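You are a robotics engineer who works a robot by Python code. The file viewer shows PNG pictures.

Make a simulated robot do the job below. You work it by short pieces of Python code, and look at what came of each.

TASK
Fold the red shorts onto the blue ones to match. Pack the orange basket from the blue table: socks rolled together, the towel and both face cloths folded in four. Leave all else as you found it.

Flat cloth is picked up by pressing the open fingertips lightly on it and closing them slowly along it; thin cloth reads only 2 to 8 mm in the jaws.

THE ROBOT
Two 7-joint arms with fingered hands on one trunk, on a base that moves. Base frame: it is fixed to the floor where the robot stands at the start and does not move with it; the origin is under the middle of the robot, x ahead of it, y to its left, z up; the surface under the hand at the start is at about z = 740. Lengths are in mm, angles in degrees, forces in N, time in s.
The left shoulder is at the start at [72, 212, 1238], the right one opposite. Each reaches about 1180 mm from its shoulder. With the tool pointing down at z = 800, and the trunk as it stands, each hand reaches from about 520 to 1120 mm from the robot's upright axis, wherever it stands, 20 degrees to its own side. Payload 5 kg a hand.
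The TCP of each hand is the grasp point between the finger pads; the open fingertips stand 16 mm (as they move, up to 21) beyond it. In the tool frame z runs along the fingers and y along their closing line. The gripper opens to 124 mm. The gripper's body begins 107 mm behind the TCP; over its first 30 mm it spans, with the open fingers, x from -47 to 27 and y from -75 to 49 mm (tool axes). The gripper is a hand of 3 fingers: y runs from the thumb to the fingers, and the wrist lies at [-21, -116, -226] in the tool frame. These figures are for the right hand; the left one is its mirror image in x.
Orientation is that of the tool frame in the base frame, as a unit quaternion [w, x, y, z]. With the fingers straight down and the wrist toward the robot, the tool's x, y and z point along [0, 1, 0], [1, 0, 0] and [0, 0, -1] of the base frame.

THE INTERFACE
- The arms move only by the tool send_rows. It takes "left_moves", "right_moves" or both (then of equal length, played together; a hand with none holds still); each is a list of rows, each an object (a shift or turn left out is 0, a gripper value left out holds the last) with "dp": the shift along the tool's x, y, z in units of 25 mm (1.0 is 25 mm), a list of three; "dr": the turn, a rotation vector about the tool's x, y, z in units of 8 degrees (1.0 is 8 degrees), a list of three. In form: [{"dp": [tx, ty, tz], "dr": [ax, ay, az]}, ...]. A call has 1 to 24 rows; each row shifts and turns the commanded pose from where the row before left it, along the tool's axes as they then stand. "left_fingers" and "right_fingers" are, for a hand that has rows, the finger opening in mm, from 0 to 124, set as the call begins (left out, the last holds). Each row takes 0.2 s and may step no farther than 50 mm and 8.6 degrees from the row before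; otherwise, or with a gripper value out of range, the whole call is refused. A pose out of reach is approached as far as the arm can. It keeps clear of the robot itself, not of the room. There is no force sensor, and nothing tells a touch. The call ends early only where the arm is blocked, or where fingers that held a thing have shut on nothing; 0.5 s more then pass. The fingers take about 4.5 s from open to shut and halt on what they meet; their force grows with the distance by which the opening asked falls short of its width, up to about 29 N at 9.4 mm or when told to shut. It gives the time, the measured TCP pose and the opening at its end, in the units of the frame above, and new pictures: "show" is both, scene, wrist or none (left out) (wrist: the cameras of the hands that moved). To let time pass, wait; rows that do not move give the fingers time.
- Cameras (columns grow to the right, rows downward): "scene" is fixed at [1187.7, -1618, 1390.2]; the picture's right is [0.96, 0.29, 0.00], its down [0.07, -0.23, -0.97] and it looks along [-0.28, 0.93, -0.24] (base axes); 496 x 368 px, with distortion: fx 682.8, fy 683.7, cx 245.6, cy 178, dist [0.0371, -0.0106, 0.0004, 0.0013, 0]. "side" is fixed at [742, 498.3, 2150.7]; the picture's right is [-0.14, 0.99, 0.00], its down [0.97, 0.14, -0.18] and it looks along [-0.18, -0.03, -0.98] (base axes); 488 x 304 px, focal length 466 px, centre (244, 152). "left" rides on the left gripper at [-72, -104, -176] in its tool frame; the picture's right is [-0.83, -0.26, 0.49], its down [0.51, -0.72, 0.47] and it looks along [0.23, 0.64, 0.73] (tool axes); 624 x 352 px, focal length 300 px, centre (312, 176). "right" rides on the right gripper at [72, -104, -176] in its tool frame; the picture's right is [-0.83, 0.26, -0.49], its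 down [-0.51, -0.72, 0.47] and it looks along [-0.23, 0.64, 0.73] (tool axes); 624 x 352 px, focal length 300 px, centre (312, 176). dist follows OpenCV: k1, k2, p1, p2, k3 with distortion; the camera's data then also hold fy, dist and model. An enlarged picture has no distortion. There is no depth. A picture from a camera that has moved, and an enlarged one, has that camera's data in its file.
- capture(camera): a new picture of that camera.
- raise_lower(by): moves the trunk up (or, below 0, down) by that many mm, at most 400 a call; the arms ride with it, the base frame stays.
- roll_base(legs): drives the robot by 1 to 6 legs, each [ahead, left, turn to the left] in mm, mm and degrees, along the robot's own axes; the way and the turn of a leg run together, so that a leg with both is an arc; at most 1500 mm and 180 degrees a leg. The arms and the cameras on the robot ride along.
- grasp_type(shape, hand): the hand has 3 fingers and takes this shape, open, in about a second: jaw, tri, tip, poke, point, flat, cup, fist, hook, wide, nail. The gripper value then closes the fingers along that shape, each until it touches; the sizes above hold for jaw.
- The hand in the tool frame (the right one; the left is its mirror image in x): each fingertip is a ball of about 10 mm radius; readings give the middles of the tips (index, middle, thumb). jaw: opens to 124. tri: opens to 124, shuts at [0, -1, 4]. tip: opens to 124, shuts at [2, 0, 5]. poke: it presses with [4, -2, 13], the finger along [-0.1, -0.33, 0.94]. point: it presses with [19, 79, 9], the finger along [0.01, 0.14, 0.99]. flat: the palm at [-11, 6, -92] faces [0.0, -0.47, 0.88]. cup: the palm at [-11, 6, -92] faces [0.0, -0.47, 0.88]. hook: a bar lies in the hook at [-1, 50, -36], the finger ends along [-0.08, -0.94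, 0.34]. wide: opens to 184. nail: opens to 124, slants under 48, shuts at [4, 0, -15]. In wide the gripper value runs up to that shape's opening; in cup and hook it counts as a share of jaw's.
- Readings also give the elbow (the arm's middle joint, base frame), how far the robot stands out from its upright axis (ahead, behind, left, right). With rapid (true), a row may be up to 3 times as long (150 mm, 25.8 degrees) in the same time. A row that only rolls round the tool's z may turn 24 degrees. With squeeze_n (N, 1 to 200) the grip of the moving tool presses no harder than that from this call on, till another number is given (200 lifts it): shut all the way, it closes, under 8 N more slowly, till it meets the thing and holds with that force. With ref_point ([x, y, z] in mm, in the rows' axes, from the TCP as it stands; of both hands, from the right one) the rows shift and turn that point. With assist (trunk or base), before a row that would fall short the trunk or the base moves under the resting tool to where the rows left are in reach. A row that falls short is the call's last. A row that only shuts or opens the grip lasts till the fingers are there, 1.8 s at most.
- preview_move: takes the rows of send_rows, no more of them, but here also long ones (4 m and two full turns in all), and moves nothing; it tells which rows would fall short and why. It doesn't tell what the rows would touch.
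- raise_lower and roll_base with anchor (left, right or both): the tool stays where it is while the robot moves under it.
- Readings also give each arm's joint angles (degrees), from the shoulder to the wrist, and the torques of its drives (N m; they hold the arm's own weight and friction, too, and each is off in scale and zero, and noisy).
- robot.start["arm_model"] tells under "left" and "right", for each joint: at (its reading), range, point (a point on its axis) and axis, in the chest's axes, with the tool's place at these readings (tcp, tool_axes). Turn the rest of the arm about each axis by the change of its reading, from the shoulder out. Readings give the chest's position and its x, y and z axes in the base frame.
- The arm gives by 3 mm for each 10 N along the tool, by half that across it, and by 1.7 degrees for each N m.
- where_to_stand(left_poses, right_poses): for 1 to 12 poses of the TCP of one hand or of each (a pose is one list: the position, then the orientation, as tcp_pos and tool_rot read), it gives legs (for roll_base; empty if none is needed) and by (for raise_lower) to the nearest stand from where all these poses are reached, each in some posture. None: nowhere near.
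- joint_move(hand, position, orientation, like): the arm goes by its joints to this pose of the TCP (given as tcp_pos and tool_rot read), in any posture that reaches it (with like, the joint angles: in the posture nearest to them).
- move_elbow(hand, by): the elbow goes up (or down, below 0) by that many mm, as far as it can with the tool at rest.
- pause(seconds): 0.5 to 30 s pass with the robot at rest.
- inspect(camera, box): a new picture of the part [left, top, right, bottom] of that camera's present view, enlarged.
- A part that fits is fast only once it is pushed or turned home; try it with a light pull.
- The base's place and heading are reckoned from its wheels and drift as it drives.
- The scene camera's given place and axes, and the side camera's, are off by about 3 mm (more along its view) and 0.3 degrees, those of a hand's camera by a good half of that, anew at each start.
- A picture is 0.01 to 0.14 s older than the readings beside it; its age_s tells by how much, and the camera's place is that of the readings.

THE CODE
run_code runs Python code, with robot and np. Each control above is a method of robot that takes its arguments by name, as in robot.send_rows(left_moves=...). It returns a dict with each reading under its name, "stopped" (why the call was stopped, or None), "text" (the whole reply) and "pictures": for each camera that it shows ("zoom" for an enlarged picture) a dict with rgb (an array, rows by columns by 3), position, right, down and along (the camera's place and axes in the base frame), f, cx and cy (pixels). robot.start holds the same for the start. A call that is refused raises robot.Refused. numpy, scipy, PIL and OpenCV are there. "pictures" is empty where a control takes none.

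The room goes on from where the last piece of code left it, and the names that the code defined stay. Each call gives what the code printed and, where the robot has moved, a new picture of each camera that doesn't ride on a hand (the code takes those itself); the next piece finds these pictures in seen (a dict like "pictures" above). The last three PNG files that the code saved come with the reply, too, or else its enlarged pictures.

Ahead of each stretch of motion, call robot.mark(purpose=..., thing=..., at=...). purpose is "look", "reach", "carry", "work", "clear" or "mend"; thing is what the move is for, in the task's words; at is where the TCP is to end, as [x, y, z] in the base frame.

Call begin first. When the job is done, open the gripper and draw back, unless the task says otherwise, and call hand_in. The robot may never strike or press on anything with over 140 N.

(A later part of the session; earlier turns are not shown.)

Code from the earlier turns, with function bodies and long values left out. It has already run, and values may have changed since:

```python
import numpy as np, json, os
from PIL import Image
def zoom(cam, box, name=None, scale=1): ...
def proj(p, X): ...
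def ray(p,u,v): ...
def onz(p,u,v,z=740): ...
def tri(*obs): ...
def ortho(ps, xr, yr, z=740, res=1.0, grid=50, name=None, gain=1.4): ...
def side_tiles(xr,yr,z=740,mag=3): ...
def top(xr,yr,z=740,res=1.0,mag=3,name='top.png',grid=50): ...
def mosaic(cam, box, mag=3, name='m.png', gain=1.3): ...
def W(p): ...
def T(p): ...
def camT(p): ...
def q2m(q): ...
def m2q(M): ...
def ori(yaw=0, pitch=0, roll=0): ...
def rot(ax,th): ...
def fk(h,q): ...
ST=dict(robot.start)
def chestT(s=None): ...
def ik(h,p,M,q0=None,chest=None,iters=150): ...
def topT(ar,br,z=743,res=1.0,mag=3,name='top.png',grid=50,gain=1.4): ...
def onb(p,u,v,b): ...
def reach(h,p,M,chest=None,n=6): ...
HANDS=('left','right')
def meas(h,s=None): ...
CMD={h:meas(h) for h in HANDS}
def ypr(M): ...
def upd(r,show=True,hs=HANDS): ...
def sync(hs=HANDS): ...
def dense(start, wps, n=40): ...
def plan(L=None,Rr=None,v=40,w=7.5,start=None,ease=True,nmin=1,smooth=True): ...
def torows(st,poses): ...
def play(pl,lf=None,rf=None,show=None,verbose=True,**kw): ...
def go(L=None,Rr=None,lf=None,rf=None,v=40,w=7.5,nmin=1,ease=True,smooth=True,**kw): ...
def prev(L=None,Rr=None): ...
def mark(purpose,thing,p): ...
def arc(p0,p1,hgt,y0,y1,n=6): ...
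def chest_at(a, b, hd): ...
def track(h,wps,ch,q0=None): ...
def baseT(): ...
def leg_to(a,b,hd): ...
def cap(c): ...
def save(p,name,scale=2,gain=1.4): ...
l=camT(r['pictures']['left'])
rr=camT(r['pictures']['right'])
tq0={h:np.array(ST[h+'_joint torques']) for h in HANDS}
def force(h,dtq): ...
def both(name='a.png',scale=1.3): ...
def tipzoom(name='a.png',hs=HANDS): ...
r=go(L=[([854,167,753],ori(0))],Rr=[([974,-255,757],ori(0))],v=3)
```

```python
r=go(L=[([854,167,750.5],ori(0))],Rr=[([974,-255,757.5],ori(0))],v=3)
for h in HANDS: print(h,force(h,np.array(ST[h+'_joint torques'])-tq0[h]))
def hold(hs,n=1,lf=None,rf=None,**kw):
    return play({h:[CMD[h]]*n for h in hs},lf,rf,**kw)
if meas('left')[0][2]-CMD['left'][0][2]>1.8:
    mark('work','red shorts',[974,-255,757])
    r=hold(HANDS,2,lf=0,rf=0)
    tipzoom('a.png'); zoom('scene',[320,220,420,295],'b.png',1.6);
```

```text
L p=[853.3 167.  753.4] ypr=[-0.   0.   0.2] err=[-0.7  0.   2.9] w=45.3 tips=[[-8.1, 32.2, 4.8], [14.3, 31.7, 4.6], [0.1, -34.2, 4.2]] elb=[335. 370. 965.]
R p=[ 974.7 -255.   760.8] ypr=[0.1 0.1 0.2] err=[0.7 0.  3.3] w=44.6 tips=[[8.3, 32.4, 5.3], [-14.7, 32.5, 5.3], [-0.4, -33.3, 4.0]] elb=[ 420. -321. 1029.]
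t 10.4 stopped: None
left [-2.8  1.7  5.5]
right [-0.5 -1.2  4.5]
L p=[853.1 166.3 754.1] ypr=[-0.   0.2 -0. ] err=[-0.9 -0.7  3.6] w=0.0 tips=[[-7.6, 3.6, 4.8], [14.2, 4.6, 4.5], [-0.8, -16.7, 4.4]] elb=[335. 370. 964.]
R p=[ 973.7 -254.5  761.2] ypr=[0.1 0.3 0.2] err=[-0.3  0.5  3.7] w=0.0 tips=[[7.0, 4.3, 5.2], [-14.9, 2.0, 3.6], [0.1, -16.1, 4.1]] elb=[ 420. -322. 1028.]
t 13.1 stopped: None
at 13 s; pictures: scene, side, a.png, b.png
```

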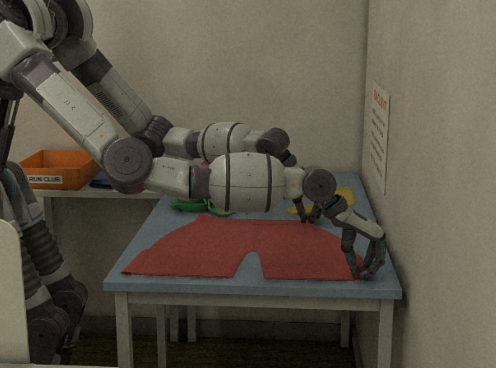

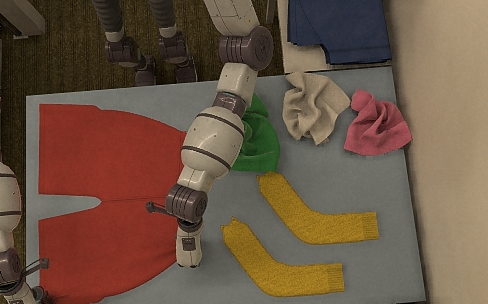

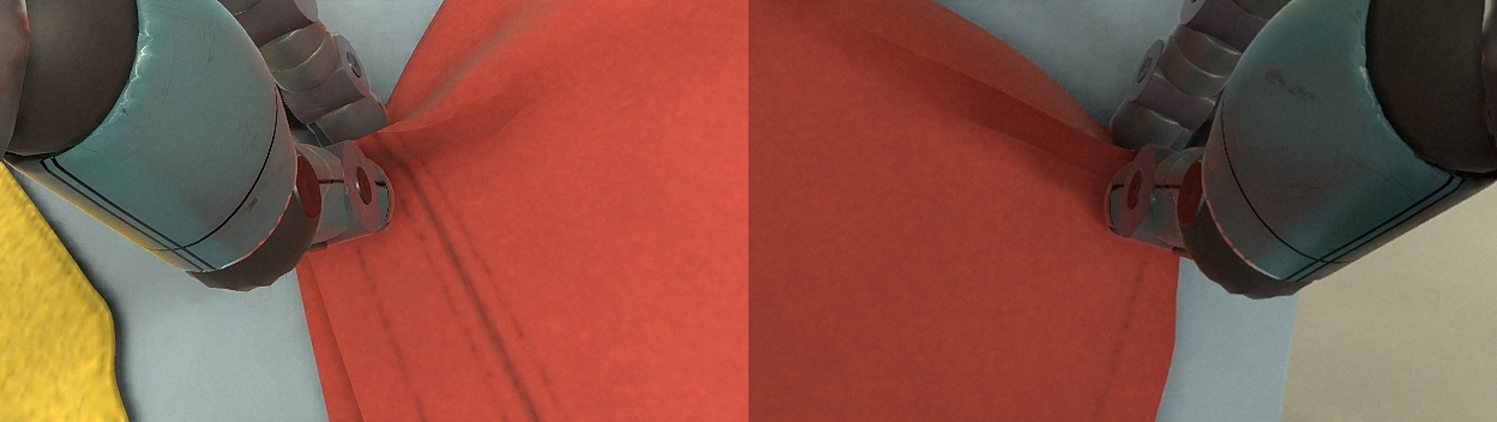

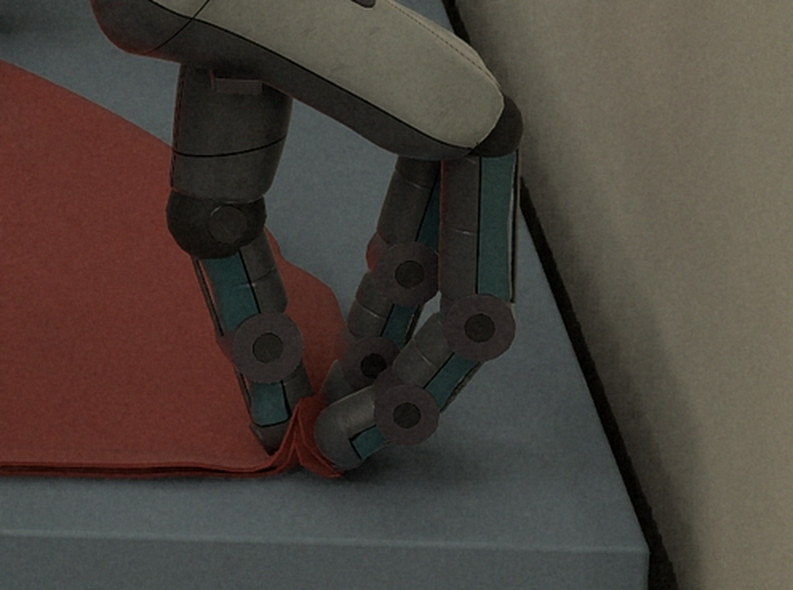

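```python
ps,raw=topT((320,1080),(-350,250),746,0.8,name='a.png')
```

```text
at 13 s; pictures: a.png
```

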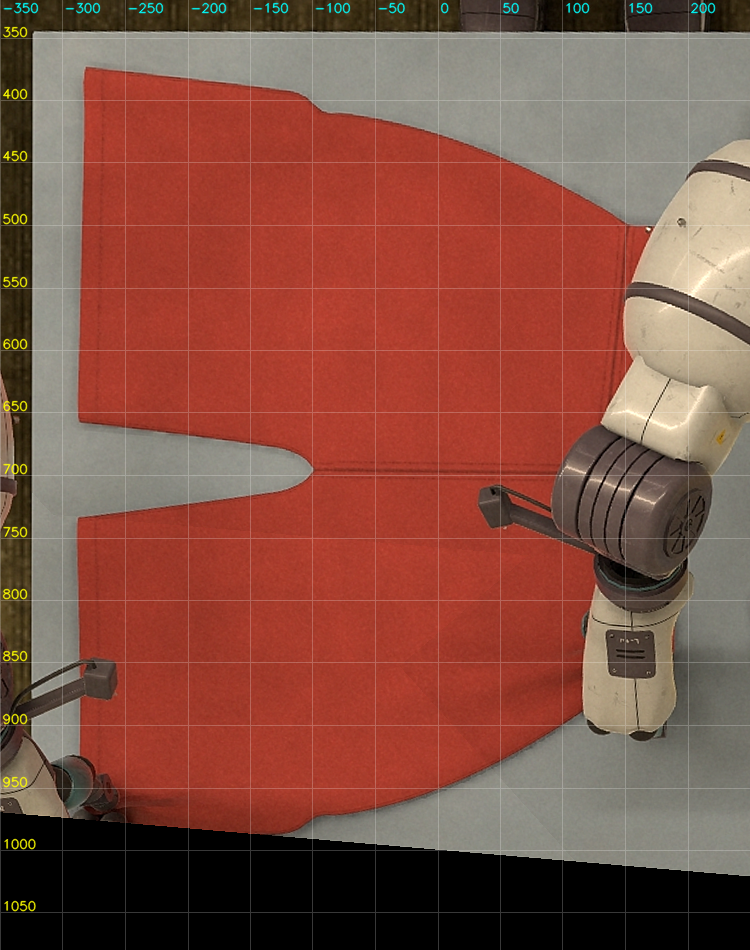

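```python
def foldpath(p0,p1,hgt,yprs,ts):
    p0=np.array(p0,float); p1=np.array(p1,float); out=[]
    for t,y in zip(ts,yprs):
        s=(1-np.cos(np.pi*t))/2; p=p0+(p1-p0)*s; p[2]+=hgt*np.sin(np.pi*t); out.append((p,ori(*y)))
    return out
ts=[.06,.17,.33,.5,.63,.76,.88,1]
Y=[(0,0,0),(0,0,0),(0,0,0),(0,3,0),(0,10,0),(0,20,0),(0,30,0),(0,36,0)]
FL=foldpath([852,167,753],[548,170,778],135,Y,ts); FR=foldpath([970,-255,760],[425,-250,780],225,Y,ts)
r=prev(FL,FR)
if 'short' not in r['text']:
    mark('work','red shorts',FR[-1][0])
    r=go(L=FL[:4],Rr=FR[:4],v=28)
    mosaic('scene',[100,100,420,310],3,'a.png',1.5); tipzoom('b.png')
```

```text
right hand would fall short: row 6, 7 (row 6: joint 4 at its end (1 is at the shoulder); short by 33.0 mm and 3.0 degrees; another posture of the arm reaches the last pose; with assist the robot looks for a place from which the rows are in reach)
left fingertips at the last pose, as now bent (base frame): [[503.0, 282.0, 777.0], [497.0, 304.0, 778.0], [484.0, 285.0, 765.0]]
right fingertips at the last pose, as now bent (base frame): [[475.0, -140.0, 778.0], [477.0, -162.0, 778.0], [461.0, -151.0, 768.0]]
at 13 s; pictures: scene, side
```

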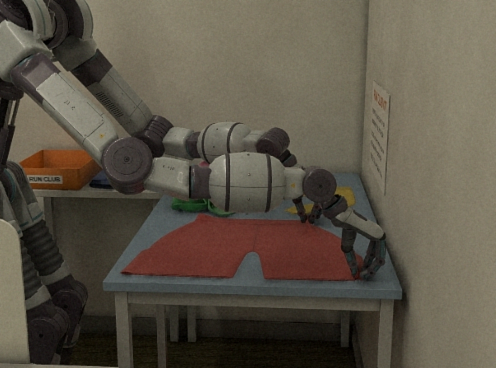

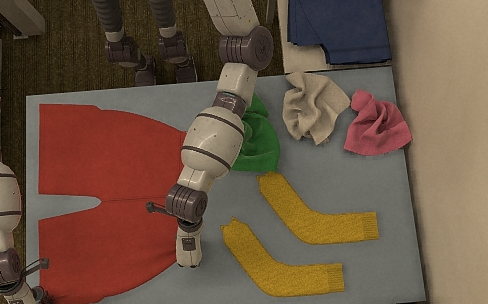

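```python
FR=FR[:3]+[([697,-252,980],ori(0,0)),([612,-252,945],ori(0,5)),([540,-251,885],ori(0,14)),([472,-250,822],ori(0,26)),([428,-250,782],ori(0,36))]
FL=FL[:3]+[([700,168,895],ori(0,0)),([650,169,878],ori(0,5)),([608,169,848],ori(0,14)),([572,170,812],ori(0,26)),([550,170,780],ori(0,36))]
r=prev(FL,FR)
if 'short' not in r['text']:
    mark('work','red shorts',FR[-1][0])
    r=go(L=FL[:4],Rr=FR[:4],v=28)
    mosaic('scene',[100,100,420,310],3,'a.png',1.5); tipzoom('b.png')
```

```text
every row is in reach
left fingertips at the last pose, as now bent (base frame): [[505.0, 282.0, 779.0], [499.0, 305.0, 780.0], [486.0, 285.0, 767.0]]
right fingertips at the last pose, as now bent (base frame): [[478.0, -140.0, 780.0], [480.0, -162.0, 780.0], [464.0, -150.0, 770.0]]
L p=[700.1 167.2 895.3] ypr=[ 0.2  0.2 -0. ] err=[ 0.1 -0.8  0.3] w=0.0 tips=[[-7.3, 4.5, 5.6], [14.2, 4.6, 4.5], [-0.8, -16.7, 4.4]] elb=[261. 445. 957.]
R p=[ 697.3 -252.2  980.2] ypr=[ 0.2 -0.   0. ] err=[ 0.3 -0.2  0.2] w=0.0 tips=[[7.0, 4.3, 5.2], [-14.0, 3.1, 4.4], [1.2, -14.3, 3.6]] elb=[ 251. -472.  986.]
t 16.8 stopped: None
at 18 s; pictures: scene, side, a.png, b.png
```

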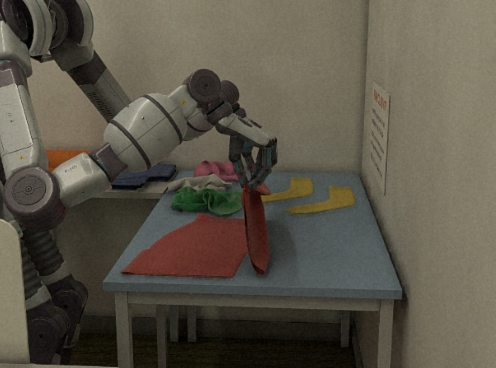

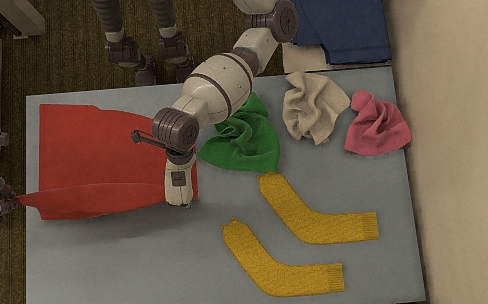

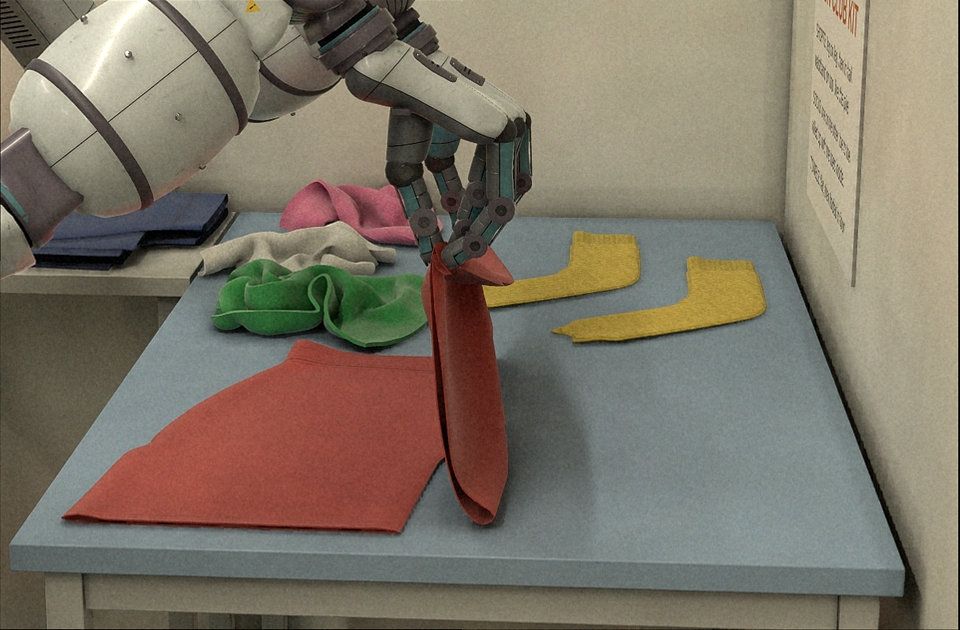

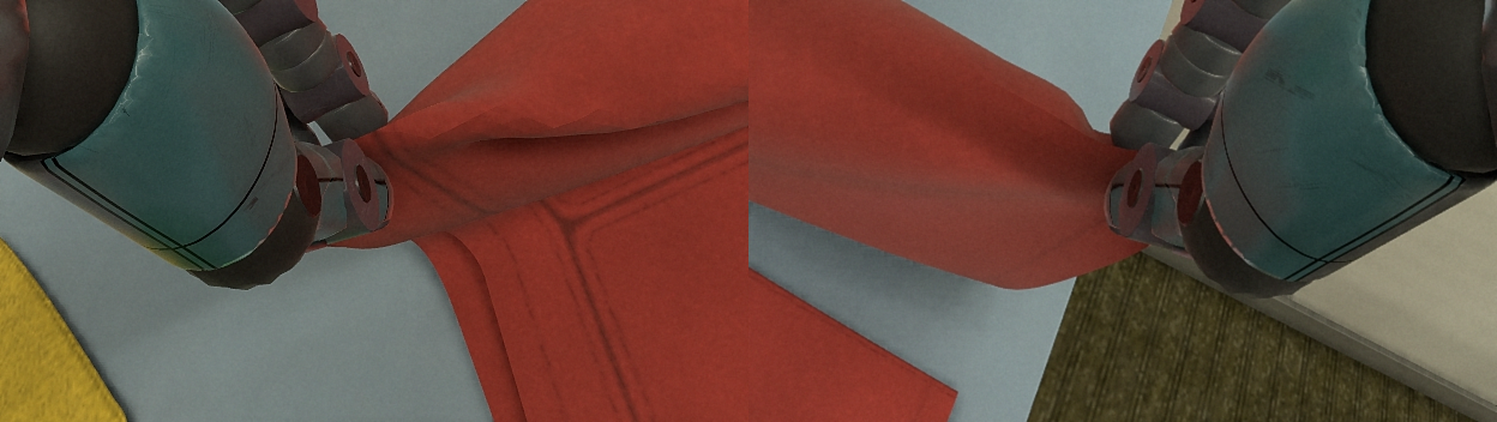

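```python
r=go(L=FL[4:],Rr=FR[4:],v=25)
mosaic('scene',[60,130,340,310],4,'a.png',1.5); ps,raw=topT((320,780),(-350,250),750,0.7,name='b.png'); both('c.png')
```

```text
L p=[549.5 169.3 780.2] ypr=[-0.1 35.7  0. ] err=[-0.5 -0.7  0.2] w=0.0 tips=[[-7.3, 4.5, 5.6], [14.2, 4.6, 4.5], [-1.7, -16.3, 3.4]] elb=[-39. 444. 928.]
R p=[ 427.7 -250.3  781.2] ypr=[ 0.1 36.1  0.1] err=[-0.3 -0.3 -0.8] w=0.0 tips=[[7.0, 4.3, 5.2], [-13.7, 2.1, 4.0], [1.2, -14.3, 3.6]] elb=[-229. -325.  990.]
t 21.3 stopped: None
at 22 s; pictures: scene, side, a.png, b.png, c.png
```

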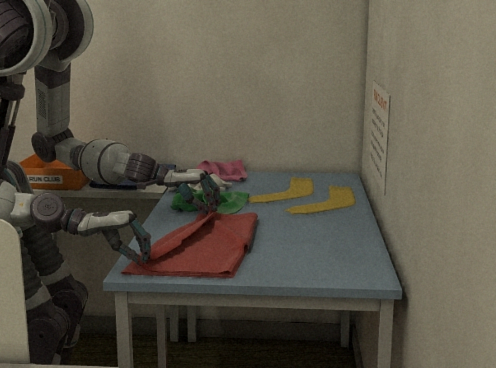

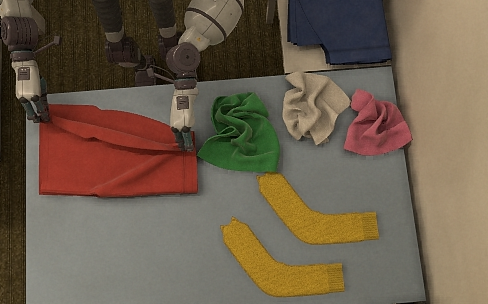

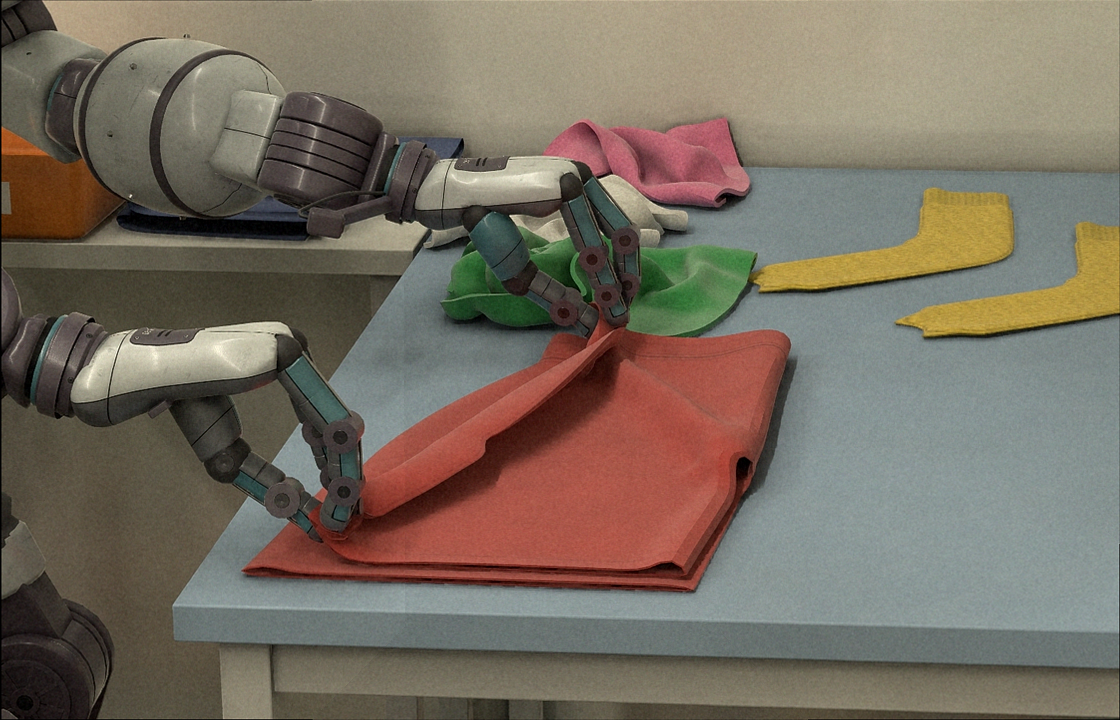

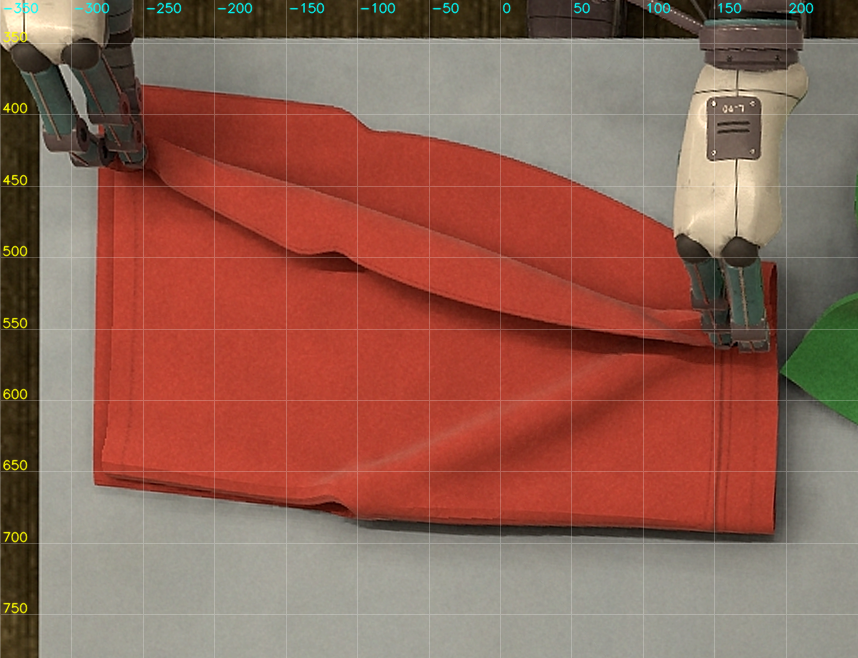

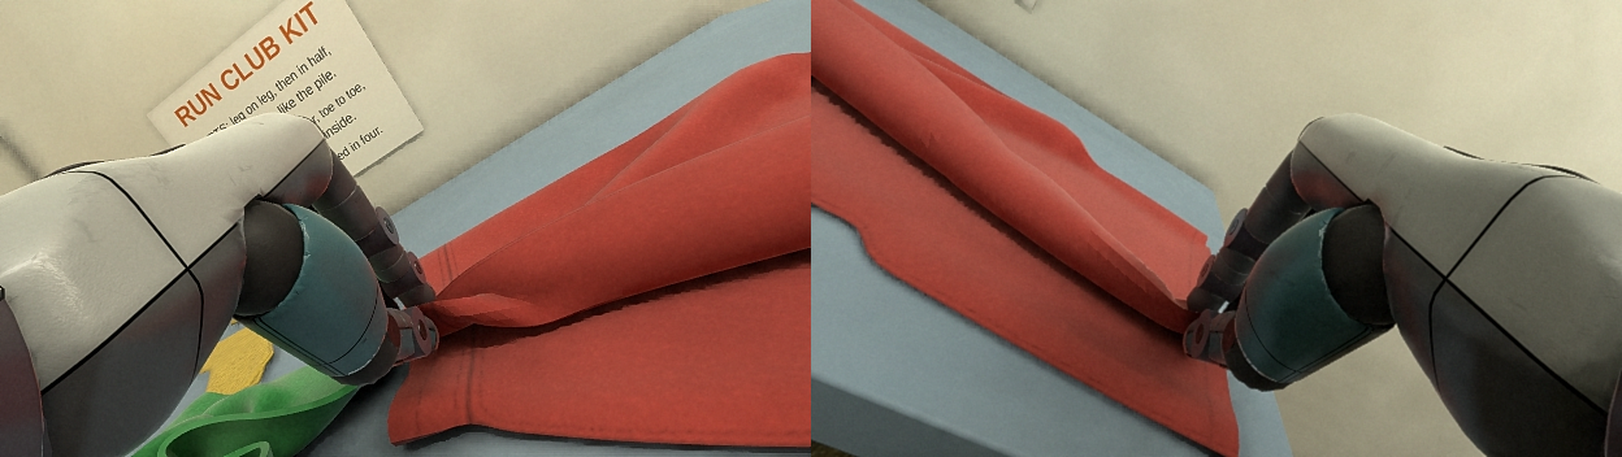

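```python
mark('clear','red shorts',[422,-254,790])
r=go(L=[([545,170,788],None)],Rr=[([423,-254,791],None)],lf=46,rf=46,nmin=8,ease=False)
mosaic('scene',[60,130,340,310],4,'a.png',1.5);
```

```text
L p=[544.7 169.3 788.1] ypr=[ 0.  35.8  0.1] err=[-0.3 -0.7  0.1] w=47.4 tips=[[-8.6, 33.2, 5.5], [15.0, 33.3, 4.9], [0.0, -34.7, 3.3]] elb=[-42. 447. 929.]
R p=[ 423.3 -254.6  790.7] ypr=[-0.  36.   0.1] err=[ 0.3 -0.6 -0.3] w=45.9 tips=[[8.2, 32.9, 5.6], [-15.6, 33.5, 4.9], [0.0, -34.2, 2.2]] elb=[-233. -332.  996.]
t 24.3 stopped: None
at 25 s; pictures: scene, side, a.png
```

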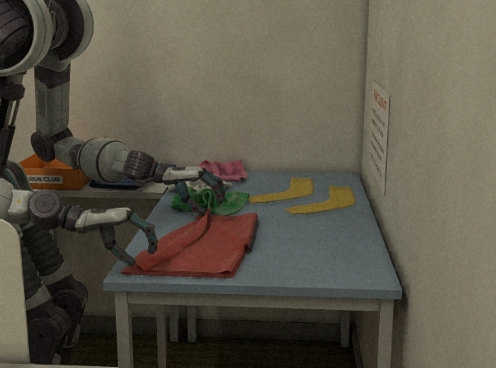

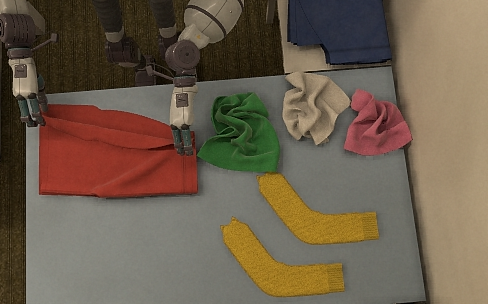

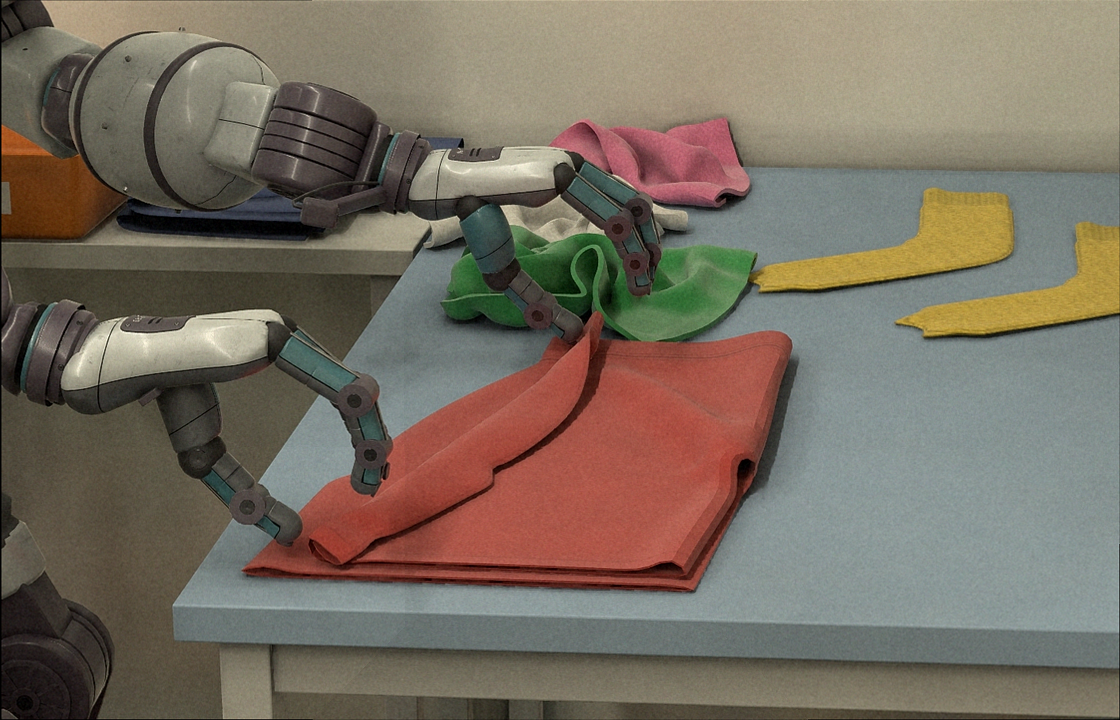

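```python
ps,raw=topT((330,720),(-350,250),755,0.6,name='b.png',mag=4); l,rr=both('c.png'); zoom('scene',[115,195,235,285],'a.png',2);
```

```text
at 25 s; pictures: b.png, c.png, a.png
```

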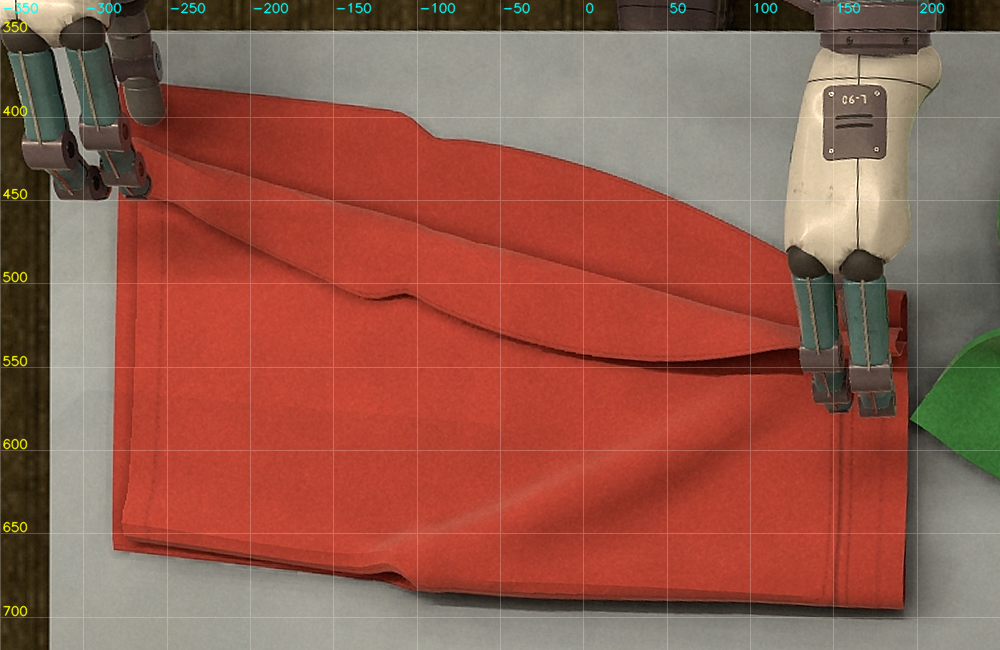

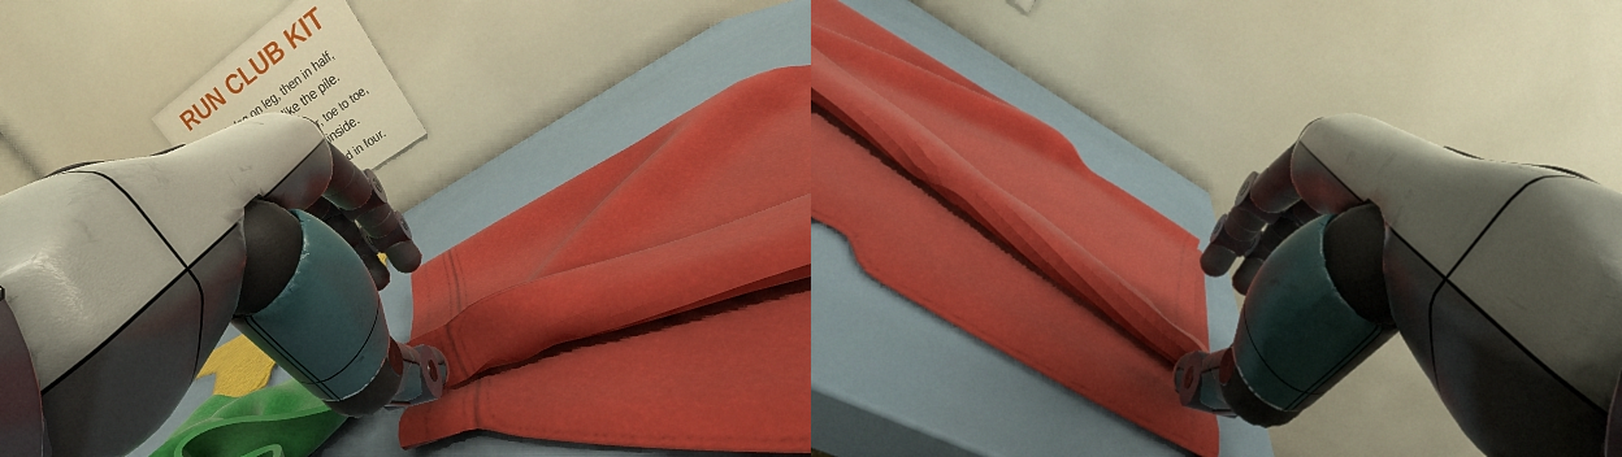

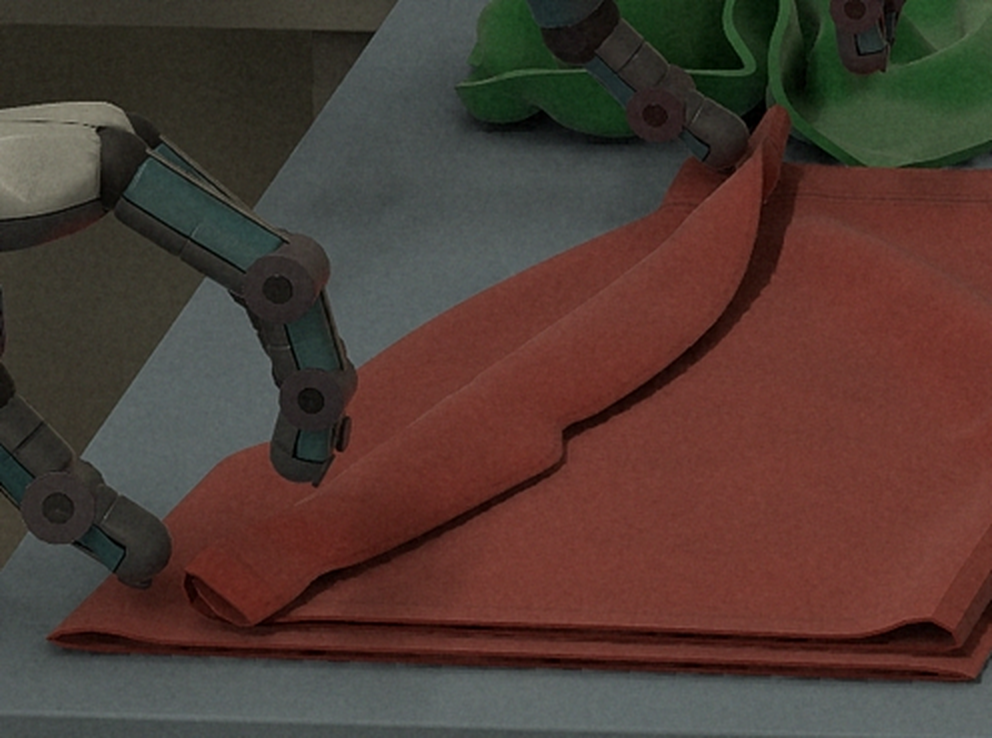

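```python
def at(F,M,off): return (np.array(F,float)-M@np.array(off,float),M)
off=[3,45,5]
Lp=[at([585,150,772],ori(-8,8),off),at([545,115,765],ori(-15,2),off),at([495,70,764],ori(-15,2),off)]
Rp=[([428,-262,815],ori(0,28)),([440,-280,835],ori(0,18)),([455,-295,850],ori(0,10))]
r=prev(Lp,Rp)
if 'short' not in r['text']:
    mark('mend','red shorts',Lp[-1][0])
    r=go(L=Lp,Rr=Rp,lf=70,v=14,w=6)
    ps,raw=topT((330,720),(-350,250),755,0.7,name='b.png',mag=3); zoom('scene',[115,175,275,295],'a.png',2);
```

```text
every row is in reach
left fingertips at the last pose, as now bent (base frame): [[454.0, 167.0, 764.0], [454.0, 191.0, 764.0], [387.0, 179.0, 764.0]]
right fingertips at the last pose, as now bent (base frame): [[541.0, -170.0, 851.0], [546.0, -194.0, 851.0], [478.0, -193.0, 841.0]]
L p=[449.9  78.7 767.8] ypr=[-14.9   1.9   0.2] err=[-0.7 -0.1  0.4] w=67.6 tips=[[-9.1, 43.6, 4.7], [16.7, 44.8, 5.2], [0.3, -46.1, 3.2]] elb=[ 77. 487. 938.]
R p=[ 455.4 -295.8  850.5] ypr=[ 0.3 10.4  0. ] err=[ 0.4 -0.8  0.5] w=45.9 tips=[[8.2, 32.9, 5.6], [-15.6, 33.5, 4.9], [0.0, -34.2, 2.2]] elb=[ -77. -547. 1047.]
t 28.2 stopped: None
at 29 s; pictures: scene, side, b.png, a.png
```

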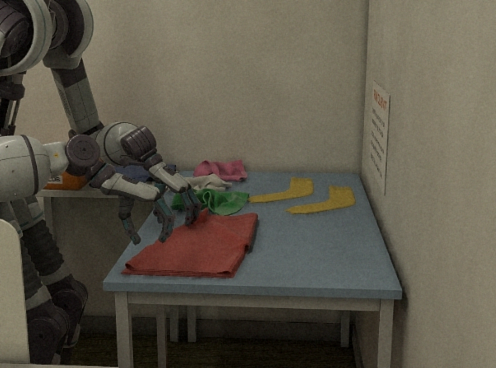

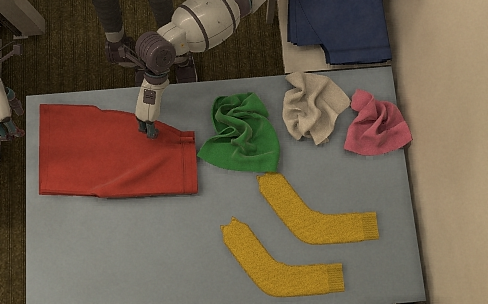

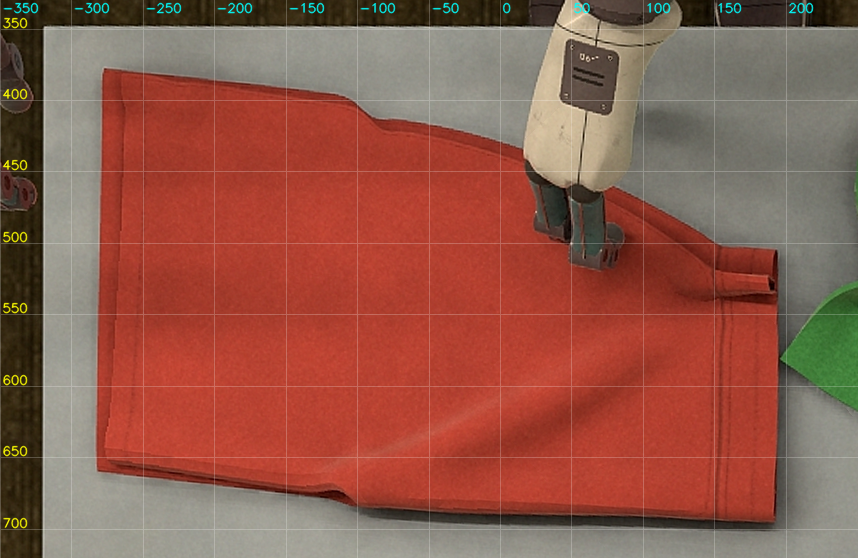

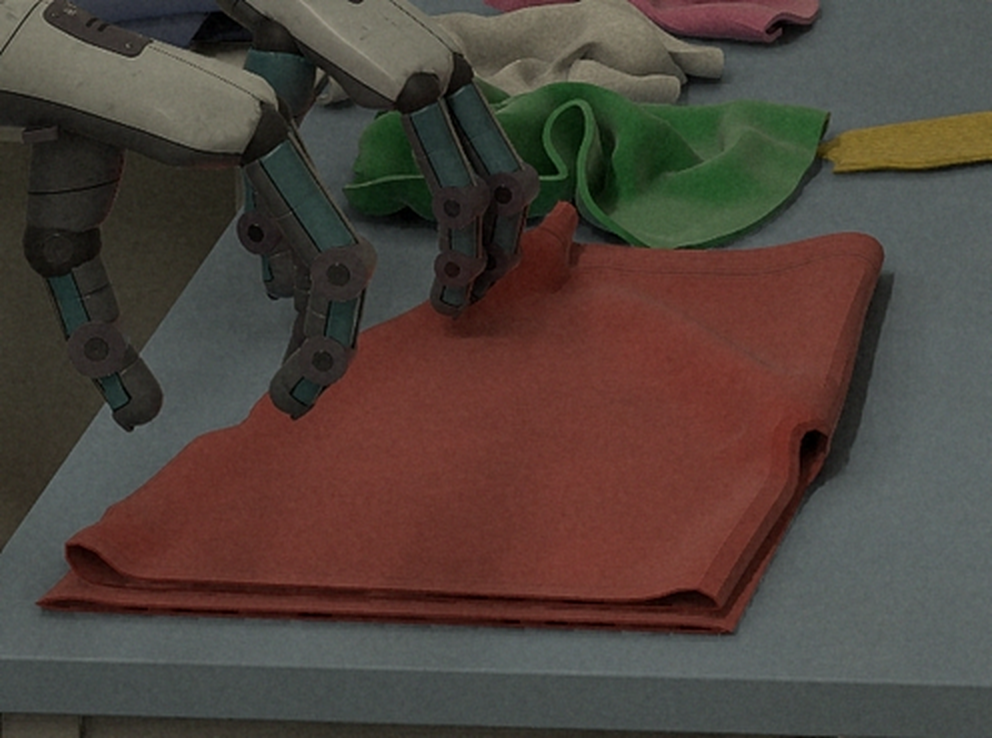

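```python
Lp=[at([535,105,790],ori(-10,0),off),at([572,160,785],ori(-3,-3),off),at([562,174,768],ori(0,-4),off),at([530,174,765],ori(0,-4),off),at([518,174,761],ori(0,-4),off),at([516,174,752],ori(0,-4),off)]
r=prev(Lp,None)
if 'short' not in r['text']:
    mark('mend','red shorts',Lp[-1][0])
    r=go(L=Lp,v=16,w=6)
    zoom('scene',[135,175,275,280],'a.png',2);
```

```text
every row is in reach
left fingertips at the last pose, as now bent (base frame): [[465.0, 273.0, 752.0], [460.0, 298.0, 752.0], [375.0, 262.0, 761.0]]
L p=[471.2 170.8 760.6] ypr=[ 0.  -3.8 -0.1] err=[-0.3 -0.2  0.5] w=67.9 tips=[[-10.0, 45.3, 4.9], [16.7, 44.8, 5.2], [0.3, -46.1, 3.2]] elb=[ 65. 512. 956.]
t 31.7 stopped: None
at 32 s; pictures: scene, side, a.png
```

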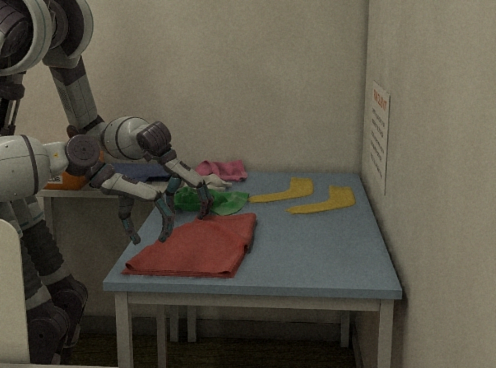

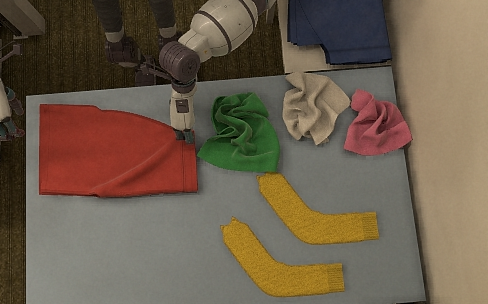

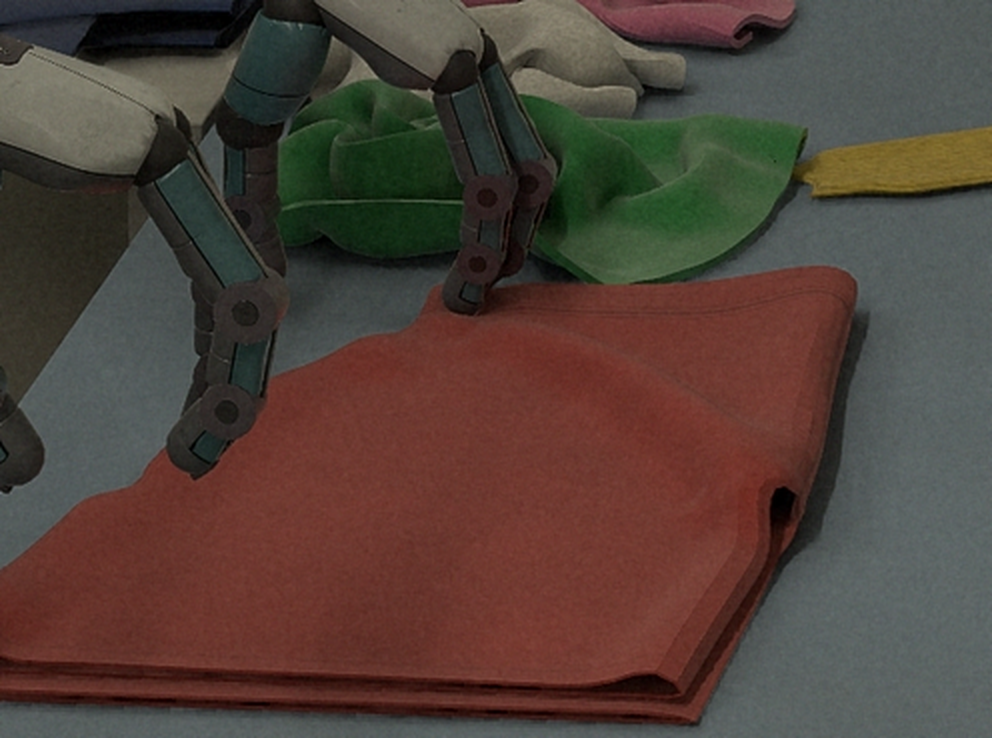

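```python
def fold2(aL,aR,yl=-90,yr=90,plend=-20,prend=35):
    bs=[171,171,165,140,70,-50,-150,-225,-268,-284]; zs=[810,757,790,850,925,965,930,865,812,790]
    pl=np.array([0,0,0,0,0,0,.25,.6,.9,1])*plend; pr=np.array([0,0,0,0,0,0,.25,.6,.9,1])*prend
    return [([aL,b,z],ori(yl,p)) for b,z,p in zip(bs,zs,pl)],[([aR,b,z],ori(yr,p)) for b,z,p in zip(bs,zs,pr)]
for aL,aR in ((530,660),(660,530)):
    A,B=fold2(aL,aR)
    A=[([500,200,820],ori(-40))]+A; B=[([560,-100,850],ori(45))]+B
    print(aL,aR); print(track('left',A,chestT(),ST['left_joint angles'])); print(track('right',B,chestT(),ST['right_joint angles']))
    r=prev(A,B)
```

```text
530 660
[(0, 128, -52), (0, 112, -59), (0, 107, -56), (0, 111, -58), (0, 116, -62), (0, 121, -69), (0, 119, -74), (0, 111, -77), (0, 98, -78), (0, 87, -78), (0, 82, -78)]
[(0, 124, -65), (0, 85, -67), (0, 80, -64), (0, 84, -66), (0, 90, -71), (0, 98, -76), (0, 103, -79), (0, 99, -74), (0, 88, -74), (0, 74, -80), (0, 67, -83)]
every row is in reach
left fingertips at the last pose, as now bent (base frame): [[580.0, -200.0, 770.0], [604.0, -194.0, 770.0], [570.0, -115.0, 803.0]]
right fingertips at the last pose, as now bent (base frame): [[693.0, -101.0, 805.0], [716.0, -96.0, 805.0], [713.0, -154.0, 768.0]]
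660 530
[(0, 128, -52), (0, 93, -66), (0, 88, -63), (0, 91, -65), (0, 96, -68), (0, 101, -72), (0, 100, -73), (0, 91, -74), (0, 79, -73), (0, 67, -73), (0, 61, -72)]
[(0, 124, -65), (0, 104, -69), (0, 99, -64), (0, 103, -67), (0, 109, -72), (0, 118, -77), (0, 123, -77), (0, 119, -66), (0, 107, -62), (0, 93, -69), (0, 87, -73)]
every row is in reach
left fingertips at the last pose, as now bent (base frame): [[707.0, -170.0, 770.0], [731.0, -165.0, 770.0], [696.0, -86.0, 803.0]]
right fingertips at the last pose, as now bent (base frame): [[566.0, -131.0, 805.0], [589.0, -125.0, 805.0], [586.0, -183.0, 768.0]]
at 32 s; pictures: scene, side
```

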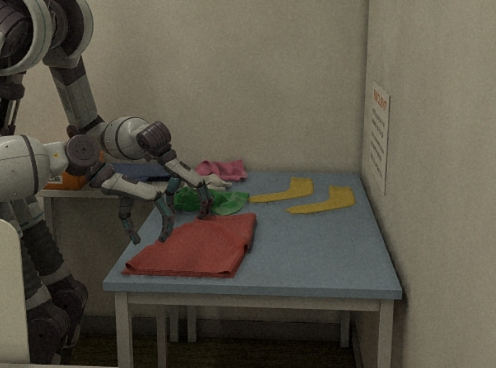

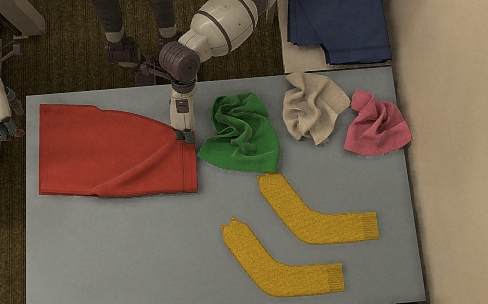

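```python
mark('reach','red shorts',[527,170,800])
Lp=[([478,172,800],ori(-5,-2)),([505,180,825],ori(-45)),([527,170,800],ori(-90))]
Rp=[([480,-260,860],ori(10,8)),([590,-60,860],ori(52)),([652,172,805],ori(90))]
r=go(L=Lp,Rr=Rp,lf=48,rf=48,v=42,w=8)
l,rr=both('c.png')
A=ortho([l],(440,760),(50,300),750,0.5,50,'c1.png'); B=ortho([rr],(440,760),(50,300),750,0.5,50,'c2.png')
im=np.hstack([np.array(Image.open('c1.png')),np.array(Image.open('c2.png'))]); os.remove('c1.png'); os.remove('c2.png'); Image.fromarray(im).save('b.png')
zoom('scene',[135,155,295,275],'a.png',1.7);
```

```text
L p=[526.3 169.1 800.9] ypr=[-90.3   0.1   0.1] err=[-0.7 -0.9  0.9] w=48.0 tips=[[-8.2, 32.7, 5.1], [14.8, 34.3, 5.3], [0.4, -34.6, 3.5]] elb=[ 229.  589. 1071.]
R p=[652.1 171.1 805.6] ypr=[90.1 -0.2  0.1] err=[ 0.1 -0.9  0.6] w=47.7 tips=[[7.4, 33.7, 4.9], [-15.7, 33.7, 4.7], [0.3, -35.0, 3.3]] elb=[ 394. -285.  991.]
t 35.0 stopped: None
at 35 s; pictures: scene, side, c.png, b.png, a.png
```

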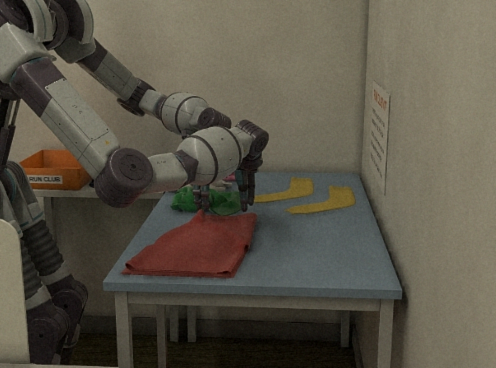

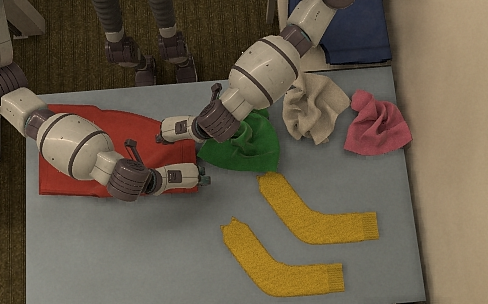

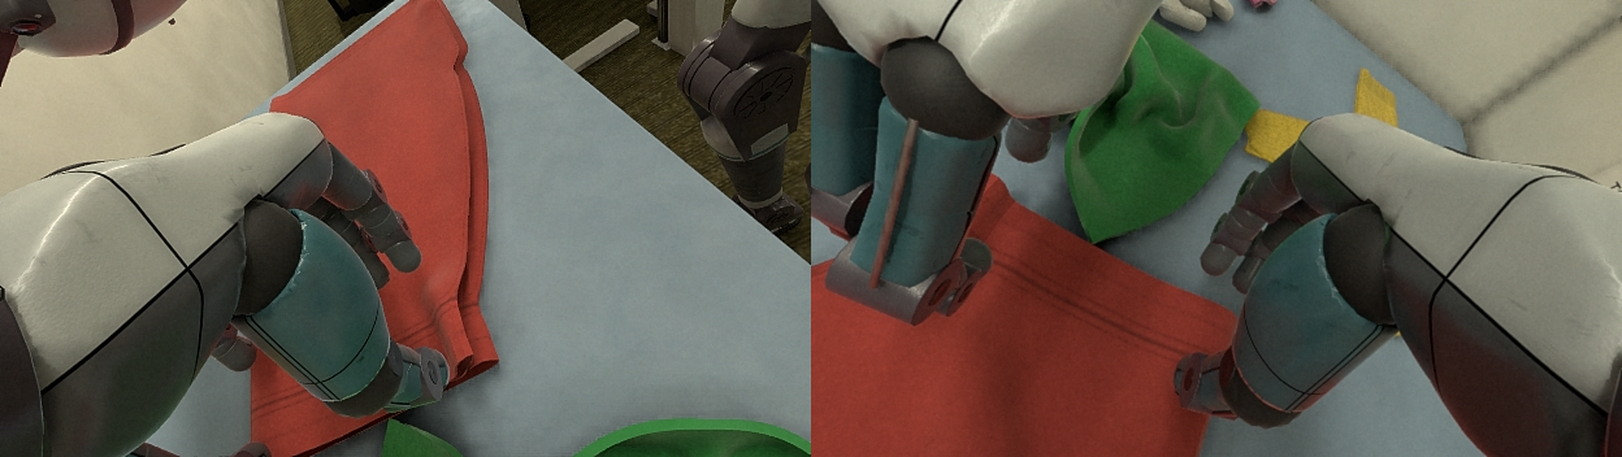

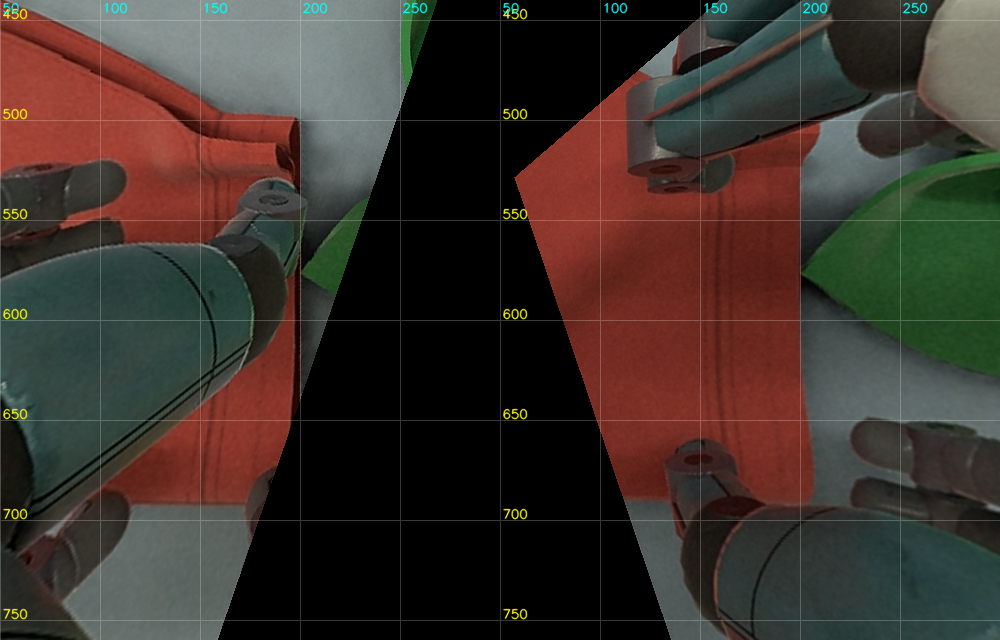

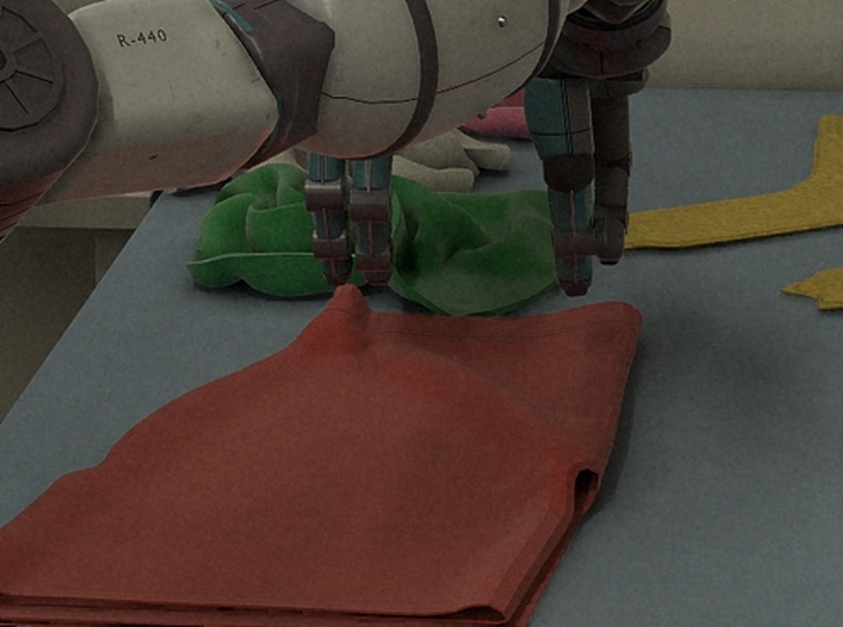

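```python
def press(hs,target=3.0,maxdown=12,tol=1.0):
    z0={h:CMD[h][0][2] for h in hs}
    for it in range(6):
        e={h:meas(h)[0][2]-CMD[h][0][2] for h in hs}; pl={}
        for h in hs:
            d=0
            if e[h]<target-tol: d=-(3.0 if e[h]<1.3 else target-e[h])
            elif e[h]>target+2: d=e[h]-target
            if CMD[h][0][2]+d<z0[h]-maxdown: d=0
            if d: pl[h]=[(CMD[h][0]+[0,0,d],CMD[h][1])]
        if not pl: break
        play(pl,verbose=False)
    print('press',{h:(round(meas(h)[0][2],1),round(meas(h)[0][2]-CMD[h][0][2],1)) for h in hs})
mark('reach','red shorts',[535,174,756])
r=go(L=[([535,175,775],ori(-90,4)),([535,175,756],ori(-90,5))],Rr=[([655,176,778],ori(90,-2)),([655,176,759],ori(90,-3))],v=10)
press(HANDS)
tipzoom('a.png'); zoom('scene',[175,180,275,255],'b.png',1.6);
```

```text
L p=[533.6 174.7 756.4] ypr=[-90.1   4.8  -0.2] err=[-1.4 -0.3  0.4] w=48.0 tips=[[-8.2, 32.7, 5.1], [14.8, 34.3, 5.3], [0.4, -34.6, 3.5]] elb=[ 219.  584. 1057.]
R p=[655.8 176.4 762.2] ypr=[90.  -2.8 -0. ] err=[0.8 0.4 3.2] w=48.0 tips=[[7.8, 33.1, 5.3], [-15.7, 33.7, 4.7], [0.3, -35.0, 3.3]] elb=[ 392. -267.  985.]
t 36.7 stopped: None
press {'left': (np.float64(755.0), np.float64(2.0)), 'right': (np.float64(762.1), np.float64(3.1))}
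at 37 s; pictures: scene, side, a.png, b.png
```

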